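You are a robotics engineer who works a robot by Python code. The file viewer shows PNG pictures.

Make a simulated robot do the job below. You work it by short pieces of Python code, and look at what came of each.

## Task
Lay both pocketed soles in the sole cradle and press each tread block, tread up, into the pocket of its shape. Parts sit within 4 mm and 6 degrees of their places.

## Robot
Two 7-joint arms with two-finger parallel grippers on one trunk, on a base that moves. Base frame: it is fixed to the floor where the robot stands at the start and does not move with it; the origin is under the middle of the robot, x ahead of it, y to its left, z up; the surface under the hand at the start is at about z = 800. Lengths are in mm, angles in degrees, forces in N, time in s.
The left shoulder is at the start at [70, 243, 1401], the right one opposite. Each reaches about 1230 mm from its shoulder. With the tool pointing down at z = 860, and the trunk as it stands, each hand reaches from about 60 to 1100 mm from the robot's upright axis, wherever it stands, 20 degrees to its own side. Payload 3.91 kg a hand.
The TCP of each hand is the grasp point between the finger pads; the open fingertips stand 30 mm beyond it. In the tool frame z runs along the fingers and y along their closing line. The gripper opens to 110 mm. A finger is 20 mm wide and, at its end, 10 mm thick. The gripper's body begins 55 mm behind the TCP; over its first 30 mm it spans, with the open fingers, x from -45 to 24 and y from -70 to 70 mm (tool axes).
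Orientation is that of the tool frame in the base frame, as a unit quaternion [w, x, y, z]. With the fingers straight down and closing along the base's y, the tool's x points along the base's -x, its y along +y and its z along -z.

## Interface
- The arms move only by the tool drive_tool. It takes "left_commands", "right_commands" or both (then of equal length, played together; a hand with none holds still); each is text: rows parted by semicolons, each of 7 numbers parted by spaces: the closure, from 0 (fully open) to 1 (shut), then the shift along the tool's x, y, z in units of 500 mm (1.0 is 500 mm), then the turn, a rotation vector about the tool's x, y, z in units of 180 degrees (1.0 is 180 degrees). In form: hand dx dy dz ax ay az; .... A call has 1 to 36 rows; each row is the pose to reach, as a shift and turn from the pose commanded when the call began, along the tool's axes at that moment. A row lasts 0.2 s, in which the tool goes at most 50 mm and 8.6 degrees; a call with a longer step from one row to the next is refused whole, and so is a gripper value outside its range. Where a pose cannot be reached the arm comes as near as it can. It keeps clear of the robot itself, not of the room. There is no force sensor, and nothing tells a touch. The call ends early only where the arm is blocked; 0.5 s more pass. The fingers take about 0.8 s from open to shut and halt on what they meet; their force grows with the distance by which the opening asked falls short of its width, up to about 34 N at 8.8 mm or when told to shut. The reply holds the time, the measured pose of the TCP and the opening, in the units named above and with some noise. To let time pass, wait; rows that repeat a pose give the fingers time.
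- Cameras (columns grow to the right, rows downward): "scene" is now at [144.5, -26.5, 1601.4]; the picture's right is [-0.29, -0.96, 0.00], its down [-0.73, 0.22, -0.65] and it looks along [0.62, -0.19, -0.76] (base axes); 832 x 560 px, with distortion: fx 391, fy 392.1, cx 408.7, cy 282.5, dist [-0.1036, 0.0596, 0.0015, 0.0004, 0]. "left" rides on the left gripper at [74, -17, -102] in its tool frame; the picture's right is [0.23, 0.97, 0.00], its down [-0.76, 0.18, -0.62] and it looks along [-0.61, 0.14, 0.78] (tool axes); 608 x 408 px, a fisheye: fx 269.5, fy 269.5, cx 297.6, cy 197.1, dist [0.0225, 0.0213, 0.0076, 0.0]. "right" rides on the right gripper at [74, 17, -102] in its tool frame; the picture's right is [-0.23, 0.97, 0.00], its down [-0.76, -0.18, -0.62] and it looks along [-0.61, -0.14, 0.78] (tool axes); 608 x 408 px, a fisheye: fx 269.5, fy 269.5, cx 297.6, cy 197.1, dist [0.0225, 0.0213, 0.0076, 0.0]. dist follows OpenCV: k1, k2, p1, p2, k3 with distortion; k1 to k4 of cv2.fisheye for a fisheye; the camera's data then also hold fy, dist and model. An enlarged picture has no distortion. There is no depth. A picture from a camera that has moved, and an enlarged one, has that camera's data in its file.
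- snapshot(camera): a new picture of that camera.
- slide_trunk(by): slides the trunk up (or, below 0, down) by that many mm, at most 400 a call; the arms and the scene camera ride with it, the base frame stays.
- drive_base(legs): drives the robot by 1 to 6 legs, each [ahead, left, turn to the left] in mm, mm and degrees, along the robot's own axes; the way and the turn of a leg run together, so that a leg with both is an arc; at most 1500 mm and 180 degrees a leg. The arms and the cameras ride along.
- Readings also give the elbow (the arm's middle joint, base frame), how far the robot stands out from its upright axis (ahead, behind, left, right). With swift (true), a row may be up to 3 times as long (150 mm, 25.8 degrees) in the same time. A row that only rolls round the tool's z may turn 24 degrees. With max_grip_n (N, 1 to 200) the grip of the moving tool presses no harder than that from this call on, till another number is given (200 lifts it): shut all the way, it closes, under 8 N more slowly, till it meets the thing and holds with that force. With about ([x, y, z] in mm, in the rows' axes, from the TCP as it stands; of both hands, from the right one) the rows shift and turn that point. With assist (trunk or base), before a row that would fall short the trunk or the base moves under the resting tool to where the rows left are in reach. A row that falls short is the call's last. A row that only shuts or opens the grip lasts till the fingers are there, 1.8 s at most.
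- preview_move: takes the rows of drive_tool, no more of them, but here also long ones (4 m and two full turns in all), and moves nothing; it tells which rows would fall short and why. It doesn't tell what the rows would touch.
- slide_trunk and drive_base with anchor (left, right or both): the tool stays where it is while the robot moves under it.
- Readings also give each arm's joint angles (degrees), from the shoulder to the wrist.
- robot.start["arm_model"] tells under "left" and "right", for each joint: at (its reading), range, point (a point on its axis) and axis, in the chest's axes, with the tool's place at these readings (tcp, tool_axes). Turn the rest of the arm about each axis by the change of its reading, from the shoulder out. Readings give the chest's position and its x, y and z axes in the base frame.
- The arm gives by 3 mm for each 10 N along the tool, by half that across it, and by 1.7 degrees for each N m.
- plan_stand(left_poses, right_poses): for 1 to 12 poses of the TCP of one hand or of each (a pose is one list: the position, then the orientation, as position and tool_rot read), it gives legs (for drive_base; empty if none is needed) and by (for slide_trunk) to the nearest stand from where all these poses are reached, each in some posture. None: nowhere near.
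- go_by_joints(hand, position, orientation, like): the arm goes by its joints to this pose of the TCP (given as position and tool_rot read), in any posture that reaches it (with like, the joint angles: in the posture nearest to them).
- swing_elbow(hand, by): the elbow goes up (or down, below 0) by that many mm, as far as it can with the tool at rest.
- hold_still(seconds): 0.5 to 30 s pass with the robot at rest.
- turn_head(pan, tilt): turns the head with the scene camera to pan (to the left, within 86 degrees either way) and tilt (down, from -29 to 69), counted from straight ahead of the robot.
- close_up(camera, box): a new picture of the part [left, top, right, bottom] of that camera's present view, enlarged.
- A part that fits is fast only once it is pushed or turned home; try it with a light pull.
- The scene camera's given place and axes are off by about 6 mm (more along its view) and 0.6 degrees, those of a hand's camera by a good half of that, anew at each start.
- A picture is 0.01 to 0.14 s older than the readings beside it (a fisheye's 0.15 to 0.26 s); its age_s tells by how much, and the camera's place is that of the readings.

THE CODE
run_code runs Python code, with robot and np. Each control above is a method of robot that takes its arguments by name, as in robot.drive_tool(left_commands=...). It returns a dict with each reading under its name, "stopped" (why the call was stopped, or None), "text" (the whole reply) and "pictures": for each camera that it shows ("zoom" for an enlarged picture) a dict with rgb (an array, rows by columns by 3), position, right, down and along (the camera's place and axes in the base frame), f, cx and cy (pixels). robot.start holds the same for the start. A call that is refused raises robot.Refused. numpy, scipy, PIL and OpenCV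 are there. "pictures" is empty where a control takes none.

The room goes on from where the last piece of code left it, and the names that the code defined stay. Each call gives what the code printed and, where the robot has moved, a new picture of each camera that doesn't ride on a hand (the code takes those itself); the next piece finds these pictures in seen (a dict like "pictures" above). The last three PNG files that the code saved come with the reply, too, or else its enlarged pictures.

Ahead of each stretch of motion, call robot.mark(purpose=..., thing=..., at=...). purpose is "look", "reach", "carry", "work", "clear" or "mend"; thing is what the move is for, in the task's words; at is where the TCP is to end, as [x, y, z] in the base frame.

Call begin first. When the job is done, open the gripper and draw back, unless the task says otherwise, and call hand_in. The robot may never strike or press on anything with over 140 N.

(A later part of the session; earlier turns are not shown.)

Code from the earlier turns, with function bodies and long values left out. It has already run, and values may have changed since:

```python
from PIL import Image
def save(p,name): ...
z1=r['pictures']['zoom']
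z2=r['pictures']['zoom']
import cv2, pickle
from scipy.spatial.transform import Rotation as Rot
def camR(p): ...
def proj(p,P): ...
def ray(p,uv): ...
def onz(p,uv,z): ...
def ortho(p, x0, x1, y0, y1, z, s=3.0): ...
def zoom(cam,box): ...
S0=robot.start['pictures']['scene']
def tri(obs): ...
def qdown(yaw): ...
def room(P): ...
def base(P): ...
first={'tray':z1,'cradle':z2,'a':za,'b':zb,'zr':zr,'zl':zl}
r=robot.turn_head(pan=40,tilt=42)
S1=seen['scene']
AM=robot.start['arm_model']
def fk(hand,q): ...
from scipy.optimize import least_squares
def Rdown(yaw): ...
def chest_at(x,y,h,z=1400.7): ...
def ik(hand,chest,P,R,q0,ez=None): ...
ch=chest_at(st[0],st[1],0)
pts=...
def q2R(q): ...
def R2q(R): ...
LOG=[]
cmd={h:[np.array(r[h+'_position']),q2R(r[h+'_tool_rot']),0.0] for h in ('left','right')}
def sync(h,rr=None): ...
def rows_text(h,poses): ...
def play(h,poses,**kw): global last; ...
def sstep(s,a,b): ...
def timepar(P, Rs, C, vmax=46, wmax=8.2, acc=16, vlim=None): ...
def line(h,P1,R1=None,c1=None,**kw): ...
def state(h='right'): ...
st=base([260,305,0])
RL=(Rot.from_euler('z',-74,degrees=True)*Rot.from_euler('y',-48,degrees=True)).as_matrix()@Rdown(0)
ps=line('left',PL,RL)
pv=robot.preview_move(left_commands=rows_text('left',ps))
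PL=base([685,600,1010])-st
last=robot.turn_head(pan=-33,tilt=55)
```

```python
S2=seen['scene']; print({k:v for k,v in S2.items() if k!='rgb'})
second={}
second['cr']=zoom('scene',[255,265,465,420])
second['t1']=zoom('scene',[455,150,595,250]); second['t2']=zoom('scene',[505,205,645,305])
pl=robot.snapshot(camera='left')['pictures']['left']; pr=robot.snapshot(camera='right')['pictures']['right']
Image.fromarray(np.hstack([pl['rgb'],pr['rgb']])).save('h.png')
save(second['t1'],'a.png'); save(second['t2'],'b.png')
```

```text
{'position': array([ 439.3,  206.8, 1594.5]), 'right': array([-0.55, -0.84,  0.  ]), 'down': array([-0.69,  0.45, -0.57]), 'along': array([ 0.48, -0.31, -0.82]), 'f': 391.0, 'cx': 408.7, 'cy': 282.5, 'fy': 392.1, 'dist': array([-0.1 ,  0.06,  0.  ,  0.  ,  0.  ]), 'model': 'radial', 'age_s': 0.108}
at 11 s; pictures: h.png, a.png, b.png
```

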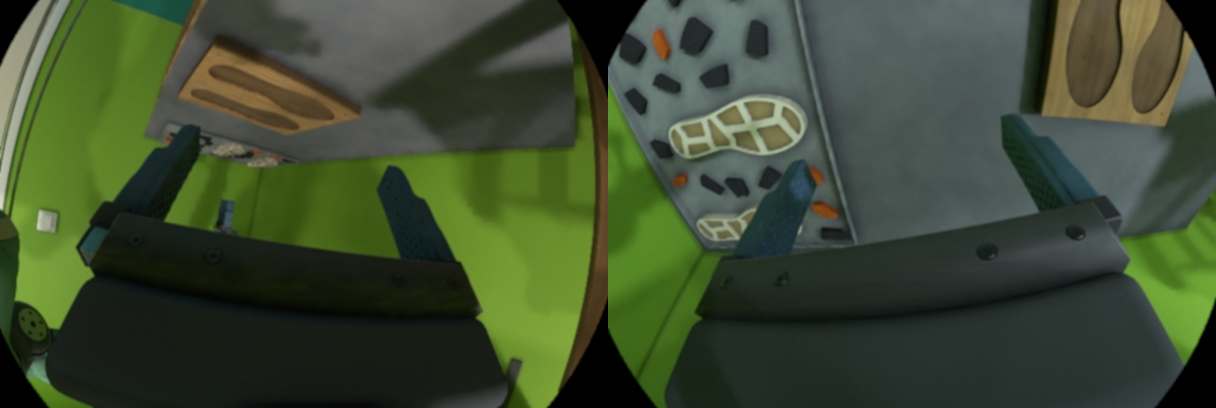

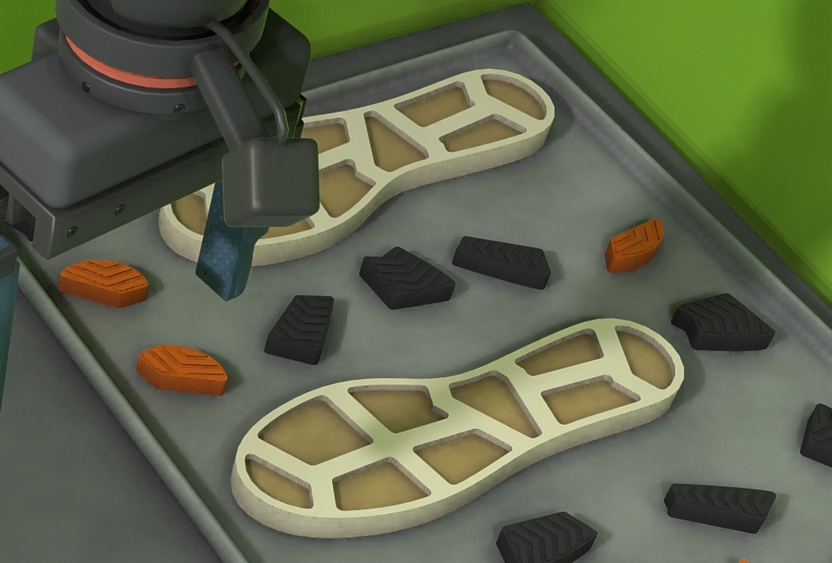

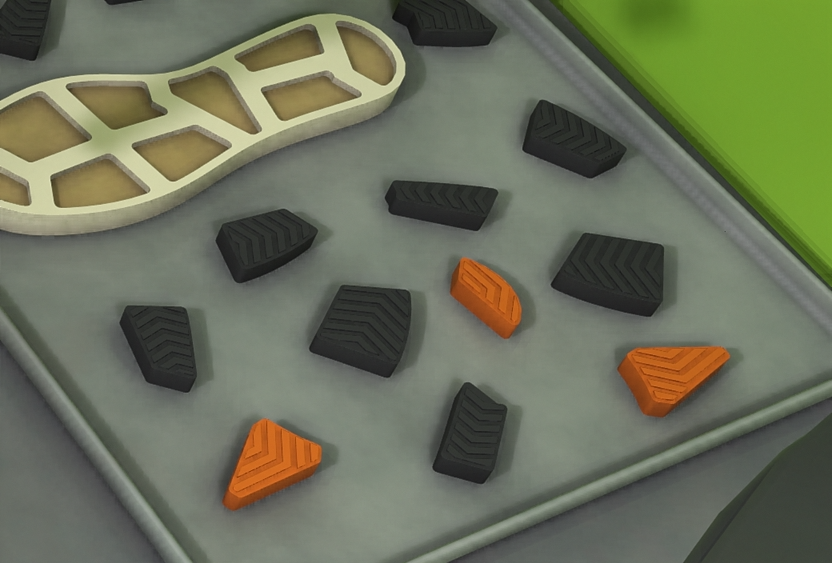

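```python
import time
t0=time.time()
L=[robot.snapshot(camera='right') for _ in range(6)]
print(time.time()-t0, L[0].keys())
for x in L:
    p=x['pictures']['right']; print(p['position'],p['along']*1000,p['right']*1000)
t0=time.time()
second['rsole']=zoom('right',[55,70,205,185]); save(second['rsole'],'a.png'); print(second['rsole']['f'],time.time()-t0)
second['fR']=zoom('right',[150,140,230,220]); second['fL']=zoom('right',[370,100,450,180]); print(second['fR']['f'],second['fL']['f'],second['fL']['rgb'].shape)
Image.fromarray(np.hstack([second['fR']['rgb'],second['fL']['rgb']])).save('b.png')
second['rcr']=zoom('right',[420,0,600,140]); save(second['rcr'],'c.png')
```

```text
2.143035650253296 dict_keys(['stopped', 'text', 'taken', 'pictures'])
[ 803.6 -214.5 1146. ] [ 604.4 -142.7 -783.8] [231.2 972.9   1.2]
[ 803.6 -214.5 1146. ] [ 604.4 -142.7 -783.8] [231.2 972.9   1.2]
[ 803.6 -214.5 1146. ] [ 604.4 -142.7 -783.8] [231.2 972.9   1.2]
[ 803.6 -214.5 1146. ] [ 604.4 -142.7 -783.8] [231.2 972.9   1.2]
[ 803.6 -214.5 1146. ] [ 604.4 -142.7 -783.8] [231.2 972.9   1.2]
[ 803.6 -214.5 1146. ] [ 604.4 -142.7 -783.8] [231.2 972.9   1.2]
648.1 0.9566519260406494
1704.7 1598.8 (608, 608, 3)
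at 11 s; pictures: a.png, b.png, c.png
```

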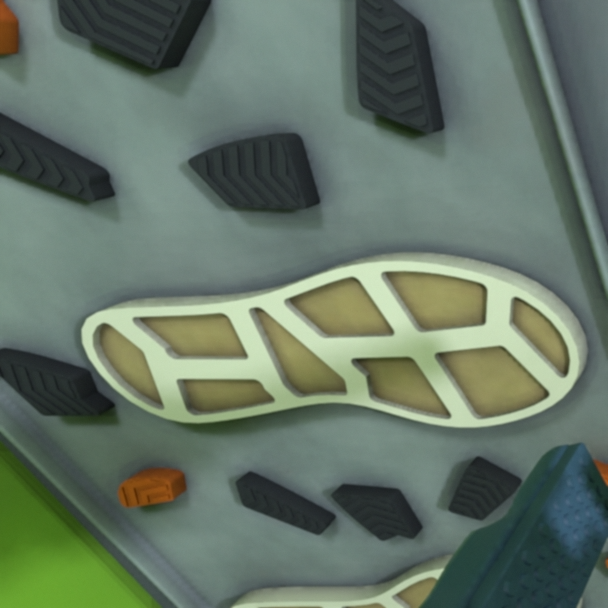

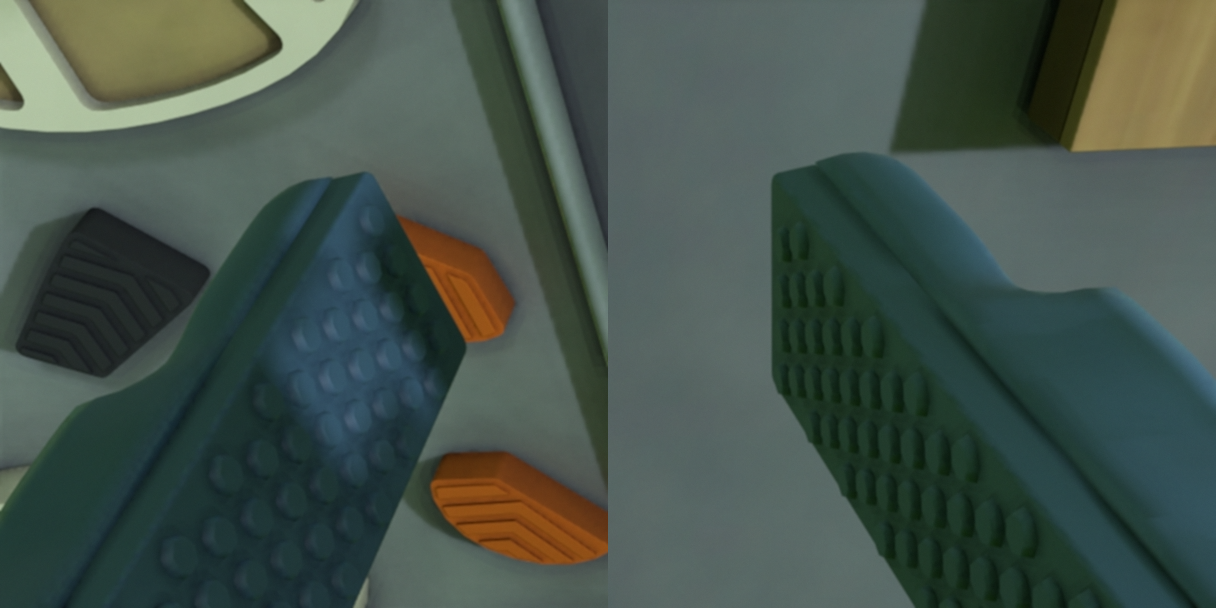

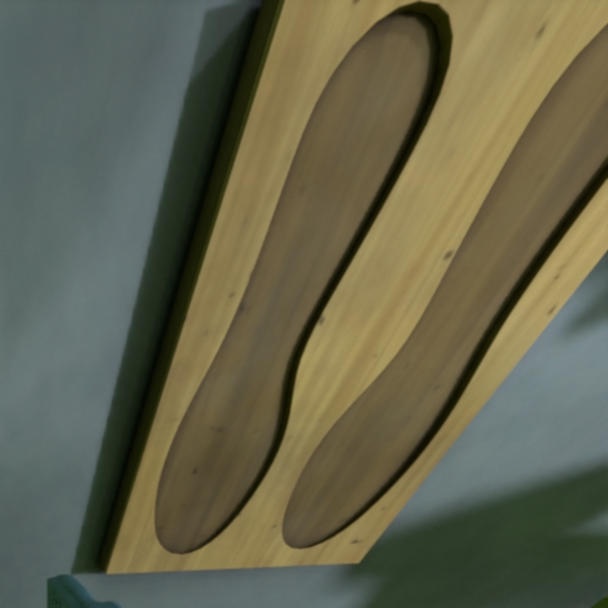

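```python
Pt=np.array(last['right_position']); Rt=q2R(last['right_tool_rot'])
for key,sy in (('fR',-1),('fL',1)):
    p=second[key]
    print(key,[proj(p,Pt+Rt@[sx*10,sy*54.9,30]) for sx in (1,-1)])
p=second['fR']; print('cam in tool',Rt.T@(p['position']-Pt)); print(np.array2string(camR(p)@Rt,precision=4))
Image.fromarray(np.hstack([ortho(second['rsole'],800,1080,-680,-360,812,2),ortho(second['t1'],800,1080,-680,-360,812,2)])).save('a.png')
Image.fromarray(np.hstack([ortho(second['cr'],660,1050,-90,270,805,2),ortho(first['cr6'],660,1050,-90,270,805,2)])).save('b.png')
second['lcr']=zoom('left',[170,30,370,140]); save(second['lcr'],'c.png'); print(second['lcr']['f'])
```

```text
fR [array([415.2 , 183.34]), array([508.64, 358.96])]
fL [array([150.46, 208.84]), array([151.14, 411.4 ])]
cam in tool [  73.18   17.71 -102.82]
[[-0.2273  0.9738  0.0003]
 [-0.7619 -0.1777 -0.6229]
 [-0.6065 -0.1418  0.7823]]
681.0
at 11 s; pictures: a.png, b.png, c.png
```

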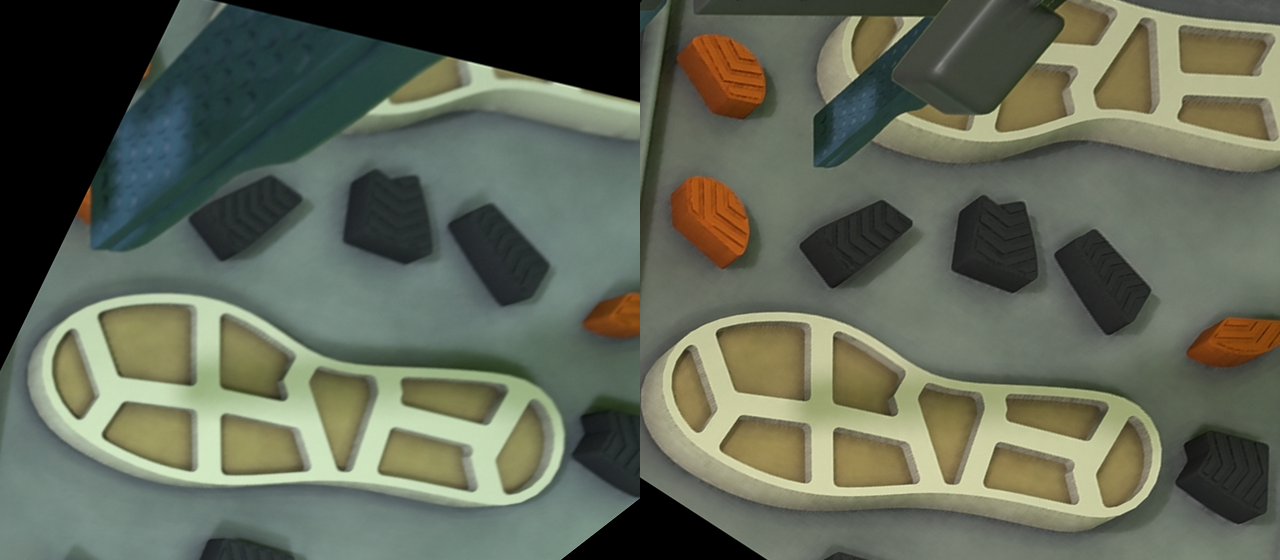

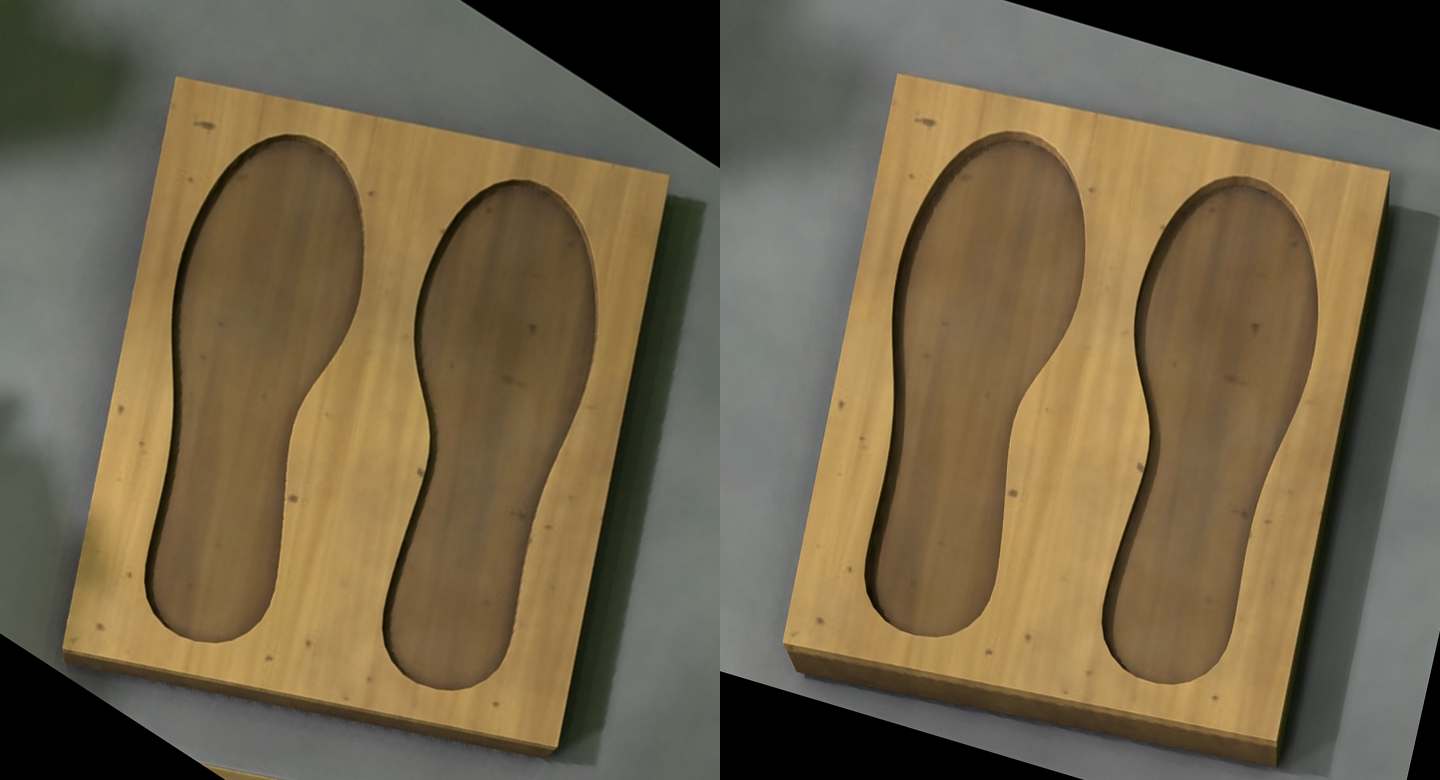

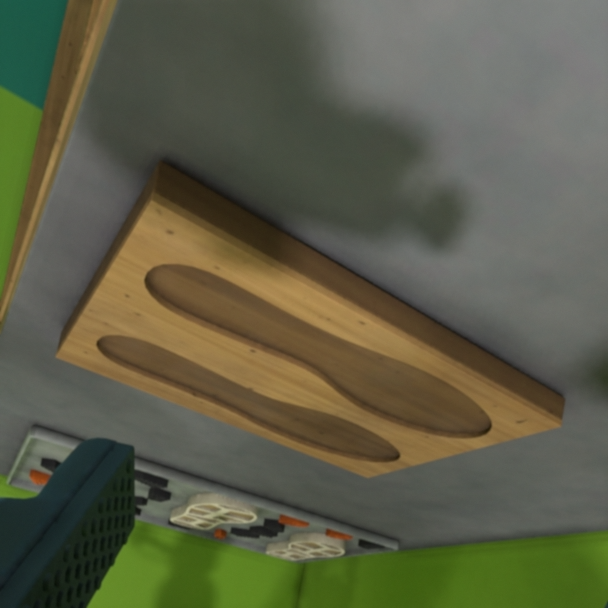

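```python
CH=chest_at(317.6,246.4,-0.2)
qn=np.array(last['right_joint angles'])
p,Rk,pts_=fk('right',qn); print(CH[1]@p+CH[0],last['right_position'])
# near sole from ortho: toe tip px(45,360) heel px(565,440) in 2 px/mm, x1=1080,y1=-360
def o2w(px,py,x1,y1,s): return np.array([x1-py/s,y1-px/s])
print(o2w(45,360,1080,-360,2),o2w(565,445,1080,-360,2),o2w(325,420,1080,-360,2))
Ph=np.array([870,-520,930.]); Rh=Rdown(82)
q1,e,el=ik('right',CH,Ph,Rh,np.array([25,65,-50,90,77,-60,-70.]),1200); print(q1,e,room(el))
for s in np.linspace(0,1,11):
    p,Rk,pp=fk('right',qn+(q1-qn)*s); print(round(s,1),room(CH[1]@p+CH[0]).round(),room(CH[1]@pp[3]+CH[0]).round(),room(CH[1]@pp[5]+CH[0]).round(),(CH[1]@Rk)[:,2])
for k,P in pts.items():
    q,e,el=ik('right',CH,P+[0,0,30],Rdown(0),q1*[1,1,1,1,1,1,0],1200); print(k,room(P).round(),q.round(),round(e,1),room(el).round())
```

```text
[ 863.2  -237.82 1044.05] [876.5, -232.3, 1043.0]
[ 900.  -382.5] [ 857.5 -642.5] [ 870.  -522.5]
[-11.34  68.18   3.16  93.51  68.04 -82.38 -80.12] 0.00010965372523809819 [ 468.62 -416.75 1200.01]
0.0 [ 893.  -61. 1044.] [ 753. -168. 1702.] [ 895.  -61. 1234.] [-0.01  0.   -1.  ]
0.1 [ 918.  -91. 1053.] [ 719. -231. 1683.] [ 913.  -92. 1243.] [ 0.03 -0.   -1.  ]
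0.2 [ 939. -124. 1060.] [ 683. -288. 1656.] [ 927. -124. 1250.] [ 0.06 -0.01 -1.  ]
0.3 [ 956. -159. 1064.] [ 647. -338. 1619.] [ 939. -158. 1254.] [ 0.09 -0.02 -1.  ]
0.4 [ 969. -196. 1064.] [ 611. -379. 1573.] [ 947. -193. 1253.] [ 0.11 -0.04 -0.99]
0.5 [ 977. -231. 1058.] [ 576. -411. 1521.] [ 952. -226. 1246.] [ 0.12 -0.05 -0.99]
0.6 [ 980. -265. 1046.] [ 545. -433. 1462.] [ 955. -258. 1234.] [ 0.12 -0.06 -0.99]
0.7 [ 979. -294. 1027.] [ 518. -445. 1399.] [ 956. -286. 1215.] [ 0.11 -0.07 -0.99]
0.8 [ 974. -317. 1001.] [ 496. -446. 1333.] [ 956. -310. 1190.] [ 0.08 -0.06 -0.99]
0.9 [ 966. -332.  968.] [ 480. -437. 1266.] [ 956. -327. 1158.] [ 0.05 -0.04 -1.  ]
1.0 [ 956. -336.  930.] [ 469. -417. 1200.] [ 956. -336. 1120.] [-0.  0. -1.]
farblk [1177. -196.  800.] [ 51.  56. -68.  62.  76. -70.   4.] 0.0 [ 719. -289. 1200.]
farsole [1155. -389.  805.] [ 46.  58. -57.  47.  79. -70. -16.] 0.0 [ 692. -313. 1200.]
nearsole [ 955. -330.  805.] [ -4.  69. -15.  88.  69. -71.   3.] 0.0 [ 493. -412. 1200.]
orR [1038. -482.  800.] [ 22.  67. -34.  57.  77. -70. -20.] 0.0 [ 582. -381. 1200.]
hid [ 867. -494.  800.] [-28.  66.  13.  80.  71. -70. -16.] 0.0 [ 405. -425. 1200.]
nearR [ 737. -448.  800.] [-50.  57.  32.  97.  65. -71. -11.] 0.0 [ 271. -415. 1200.]
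nearL [ 766. -243.  800.] [-42.  62.  14. 113.  57. -71.  15.] 0.0 [ 335. -424. 1200.]
crFL [919. 311. 810.] [ 64.  39. -98. 104.  63. -72.  71.] 0.0 [ 823. -150. 1200.]
crNL [695. 311. 810.] [  66.   38. -114.  126.   50.  -73.   98.] 0.0 [ 828. -141. 1200.]
crFR [917. 193. 810.] [ 58.  51. -91. 109.  61. -72.  62.] 0.0 [ 757. -250. 1200.]
crNR [697. 190. 810.] [  56.   55. -105.  130.   45.  -73.   86.] 0.0 [ 728. -280. 1200.]
at 11 s; pictures: none, as the robot has not moved
```

```python
Ph=np.array([871,-520,945.]); Rh=Rdown(81)
q1,e,el=ik('right',CH,Ph,Rh,q1,1190)
robot.mark(purpose='reach',thing='near pocketed sole',at=[871,-520,840])
last=robot.go_by_joints(hand='right',position=[float(x) for x in Ph],orientation=R2q(Rh),like=[float(x) for x in q1]); print(last['text'])
cmd['right']=[Ph.copy(),Rh.copy(),0.0]; state()
pr=robot.snapshot(camera='right')['pictures']['right']; save(pr,'h.png')
Pt=np.array(last['right_position']); Rt=q2R(last['right_tool_rot']); print(Rt.T@(pr['position']-Pt)); print(np.array2string(camR(pr)@Rt,precision=4))
```

```text
t: 17.4
left_position: [788.3, 450.8, 1012.3]
left_tool_rot: [0.324, 0.549, 0.73, -0.246]
left_opening: 110.2
left_joint angles: [54.3, 76.1, -90.2, 136.8, 72.0, -26.2, -18.4]
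left_elbow: [523.0, 1005.9, 1306.1]
right_position: [871.8, -520.0, 944.9]
right_tool_rot: [0.001, -0.651, 0.759, 0.001]
right_opening: 109.8
right_joint angles: [-14.8, 68.1, 7.9, 95.1, 68.2, -84.1, -79.5]
right_elbow: [366.7, -497.1, 1200.9]
trunk travel left (down, up): [-846.0, 94.0]
robot x, y, heading: [317.6, 246.4, -0.2]
stands out: [628.0, 270.0, 838.0, 864.0]
chest position: [322.5, 246.1, 1400.6]
chest axes: [[1.0, -0.002, -0.0049], [0.002, 1.0, 0.0014], [0.0049, -0.0014, 1.0]]
head pan, tilt: [-33.0, 54.9]
right t 17.4 P [871.8, -520.0, 944.9] err [ 0.8  0.  -0.1] rpy [ 0.01 -0.16 81.24] rerr [ 0.16 -0.01  0.24] open 109.8 q [-14.8, 68.1, 7.9, 95.1, 68.2, -84.1, -79.5] elb [ 458. -414. 1201.]
[  73.56   18.29 -102.3 ]
[[-0.2285  0.9736  0.003 ]
 [-0.7625 -0.177  -0.6223]
 [-0.6053 -0.1443  0.7828]]
at 17 s; pictures: scene, h.png
```

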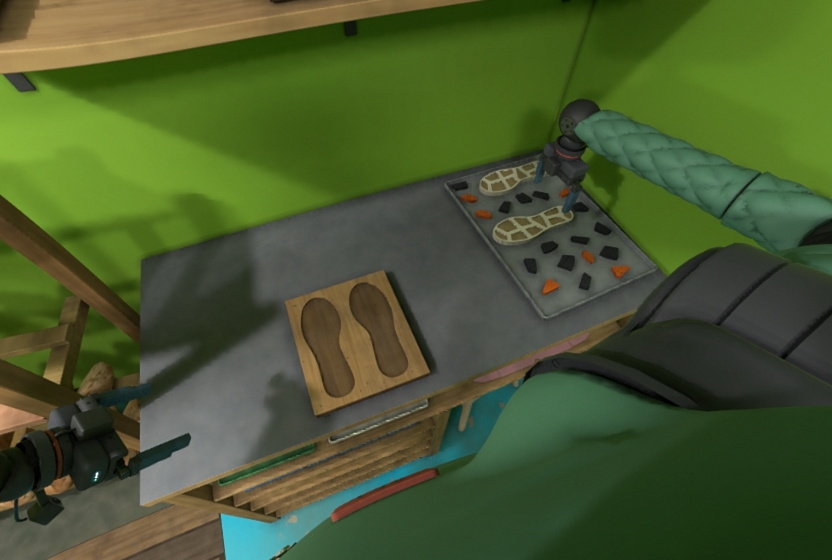

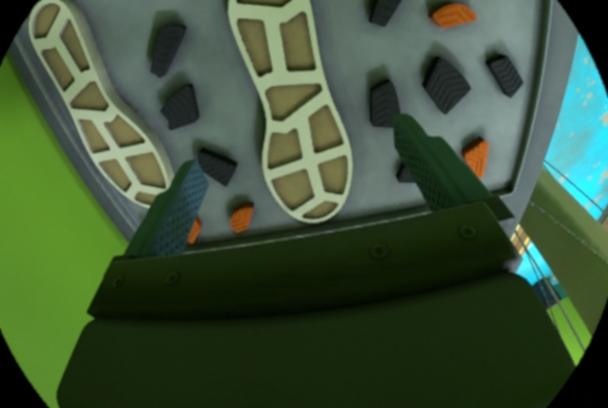

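```python
CAMT=np.array([73.6,17.5,-102.3]); 
def mosaic(cam,box,tile=100,scale=5):
    l,t,r_,b=box; nx=int(np.ceil((r_-l)/tile)); ny=int(np.ceil((b-t)/tile))
    p0=robot.snapshot(camera=cam)['pictures'][cam]
    V={k:v for k,v in p0.items() if k!='rgb'}
    V['f']=p0['f']*scale; V['fy']=p0['fy']*scale; V['cx']=(p0['cx']-l)*scale; V['cy']=(p0['cy']-t)*scale
    H,W=int((b-t)*scale),int((r_-l)*scale)
    img=cv2.remap(p0['rgb'],*np.meshgrid((np.arange(W)/scale+l).astype(np.float32),(np.arange(H)/scale+t).astype(np.float32)),cv2.INTER_CUBIC)
    g=8; gu,gv=np.meshgrid(np.arange(0,W+g,g),np.arange(0,H+g,g))
    D=ray(V,np.c_[gu.ravel(),gv.ravel()]).reshape(gu.shape+(3,))
    mu,mv=np.meshgrid((np.arange(W)/g).astype(np.float32),(np.arange(H)/g).astype(np.float32))
    from scipy.ndimage import map_coordinates
    best=np.zeros((H,W),np.float32); tiles=[]
    for i in range(nx):
        for j in range(ny):
            bx=[l+(r_-l)*i/nx,t+(b-t)*j/ny,l+(r_-l)*(i+1)/nx,t+(b-t)*(j+1)/ny]
            try: z=zoom(cam,bx)
            except robot.Refused as e: print('refused',bx,e); continue
            tiles.append(z); uv=proj(z,z['position']+D*100)
            x0,x1=max(0,int((bx[0]-l-8)*scale)),min(W,int((bx[2]-l+8)*scale)); y0,y1=max(0,int((bx[1]-t-8)*scale)),min(H,int((bx[3]-t+8)*scale))
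            cc=[mv[y0:y1,x0:x1],mu[y0:y1,x0:x1]]
            u=map_coordinates(uv[...,0],cc,order=1).astype(np.float32); v=map_coordinates(uv[...,1],cc,order=1).astype(np.float32)
            h,w=z['rgb'].shape[:2]; m=np.minimum(np.minimum(u,w-1-u),np.minimum(v,h-1-v))-2
            im=cv2.remap(z['rgb'],u,v,cv2.INTER_CUBIC); sel=m>best[y0:y1,x0:x1]
            img[y0:y1,x0:x1][sel]=im[sel]; best[y0:y1,x0:x1][sel]=m[sel]
    V['rgb']=img; V['cam']=cam
    if cam!='scene': V['tcp']=np.array(last[cam+'_position']); V['tR']=q2R(last[cam+'_tool_rot']); V['open']=last[cam+'_opening']
    return V
t0=time.time(); V1=mosaic('right',[20,0,540,240],tile=87,scale=5); print(time.time()-t0)
Image.fromarray(cv2.resize(V1['rgb'],None,fx=0.7,fy=0.7,interpolation=cv2.INTER_AREA)).save('a.png')
Image.fromarray(ortho(V1,800,940,-620,-370,810,5)).save('b.png')
```

```text
14.532888412475586
at 17 s; pictures: a.png, b.png
```

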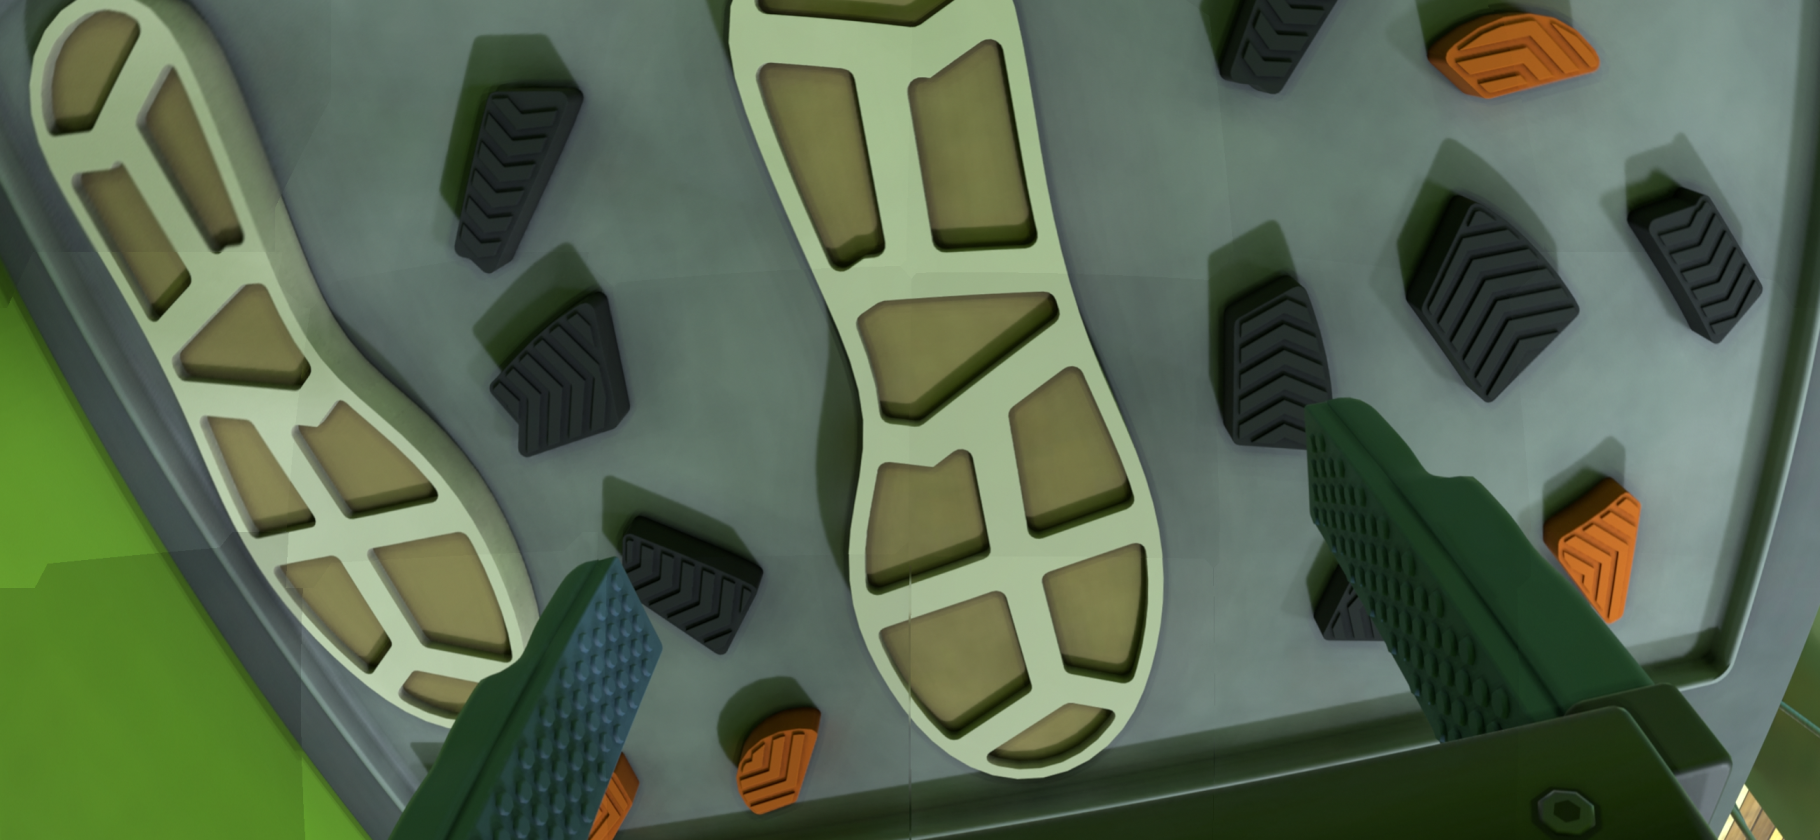

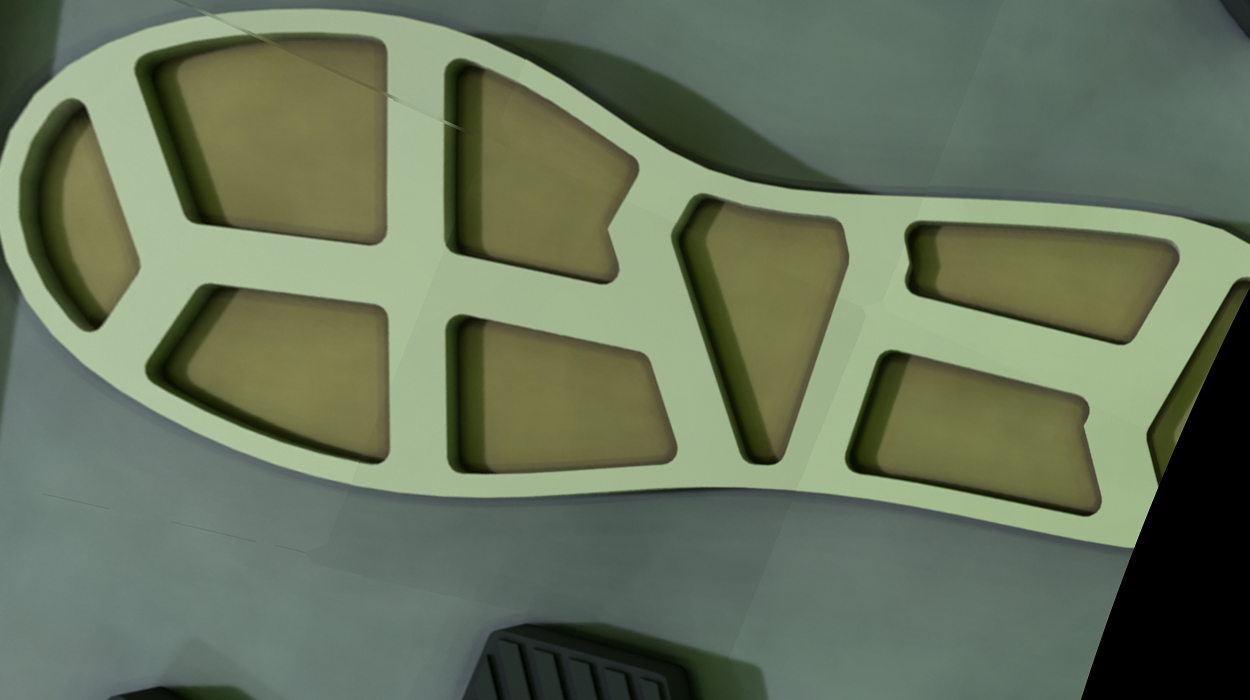

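```python
from scipy import ndimage as ndi
def ortho_at(p,c,yaw,hw,hh,z,s):
    # picture with object x (length) to the right, object y up
    a=np.radians(yaw); xs=(np.arange(int(2*hw*s))-hw*s)/s; ys=(hh*s-np.arange(int(2*hh*s)))/s
    X,Y=np.meshgrid(xs,ys); W=np.stack([c[0]+X*np.cos(a)-Y*np.sin(a),c[1]+X*np.sin(a)+Y*np.cos(a),np.full_like(X,z)],-1)
    uv=proj(p,W).astype(np.float32)
    return cv2.remap(p['rgb'],uv[...,0],uv[...,1],cv2.INTER_LINEAR),W
second['t3']=zoom('scene',[450,150,590,250])
ims=[];PC={}
def pocket_cent(p,c,yaw,z=810,s=4):
    im,W=ortho_at(p,c,yaw,150,62,z,s); g=cv2.GaussianBlur(im[...,1].astype(np.float32)*0.6+im[...,2]*0.4,(0,0),1)
    top=ndi.maximum_filter(g,size=int(22*s)); top=ndi.uniform_filter(top,int(10*s))
    m=g>0.84*top; lab,n=ndi.label(~m); out=[]; vis=im.copy()
    for i in range(1,n+1):
        k=lab==i; A=k.sum()/s/s
        if 300<A<2200:
            k=ndi.binary_fill_holes(k); P=W[k].mean(0); out.append((P,A,proj(p,P)))
            cs,_=cv2.findContours(k.astype(np.uint8),cv2.RETR_EXTERNAL,cv2.CHAIN_APPROX_NONE); cv2.drawContours(vis,cs,-1,(255,0,0),1)
    return out,vis
views={'V1':V1,'rsole':second['rsole'],'t1':second['t1'],'far':first['far'],'t3':second['t3']}
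rowsI=[]
for k,p in views.items():
    a,va=pocket_cent(p,[878,-510],81); b,vb=pocket_cent(p,[1055,-590],78); PC[k]=(a,b); rowsI.append(np.hstack([va,vb]))
    print(k,[(x[0][:2].round(1).tolist(),round(x[1])) for x in a],'\n   ',[(x[0][:2].round(1).tolist(),round(x[1])) for x in b])
Image.fromarray(cv2.resize(np.vstack(rowsI),None,fx=0.7,fy=0.7,interpolation=cv2.INTER_AREA)).save('a.png')
```

```text
V1 [([866.5, -426.6], 1312), ([859.6, -479.6], 1223), ([878.3, -522.0], 1249), ([853.1, -564.8], 1190), ([896.3, -385.0], 752), ([913.7, -425.0], 1713), ([904.3, -475.5], 1277), ([885.2, -578.4], 1009)] 
    [([1060.4, -515.4], 1685), ([1055.9, -566.9], 1278), ([1068.6, -618.8], 1248), ([1046.9, -671.5], 1026), ([1062.8, -714.7], 987), ([1105.8, -529.8], 1336), ([1098.2, -582.9], 1234), ([1081.6, -667.5], 1204)]
rsole [([863.6, -439.1], 1280), ([856.8, -491.5], 1185), ([850.3, -575.8], 1138), ([856.0, -625.6], 972), ([892.8, -397.7], 725), ([881.8, -589.2], 1006)] 
    []
t1 [([850.9, -477.2], 1080), ([844.2, -557.5], 1039), ([849.1, -604.9], 878), ([886.2, -387.7], 667), ([874.1, -571.8], 953), ([920.6, -596.3], 486), ([952.5, -399.9], 430)] 
    [([1044.8, -608.2], 1083), ([1023.9, -657.3], 878), ([1038.2, -697.3], 855), ([1056.2, -653.4], 1038)]
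far [([857.0, -429.5], 1178), ([850.1, -479.8], 1091), ([843.4, -560.3], 1066), ([867.3, -519.8], 1106), ([848.2, -607.4], 890), ([885.3, -390.2], 683), ([901.2, -428.3], 1575), ([892.0, -476.1], 1136), ([873.4, -572.9], 901), ([899.9, -653.3], 751), ([928.9, -533.2], 721)] 
    [([1037.2, -513.8], 1527), ([1032.4, -562.2], 1116), ([1063.2, -481.9], 665), ([1043.4, -610.9], 1075), ([1022.6, -660.0], 877), ([1036.9, -700.1], 844), ([1079.2, -527.4], 1154), ([1071.3, -577.5], 1079), ([1054.9, -656.2], 1036)]
t3 [([857.9, -427.1], 1165), ([851.0, -477.3], 1083), ([844.3, -557.6], 1047), ([868.3, -517.3], 1093), ([886.3, -387.7], 665), ([893.0, -473.5], 1126), ([902.3, -425.7], 1569), ([874.3, -570.3], 892), ([905.9, -650.1], 682), ([919.7, -595.3], 574), ([952.4, -400.0], 444)] 
    [([1038.7, -511.2], 1541), ([1033.8, -559.6], 1118), ([1064.9, -479.2], 667), ([1044.9, -608.2], 1093), ([1080.7, -524.8], 1164), ([1072.9, -574.8], 1079), ([1056.3, -653.4], 1043)]
at 17 s; pictures: a.png
```

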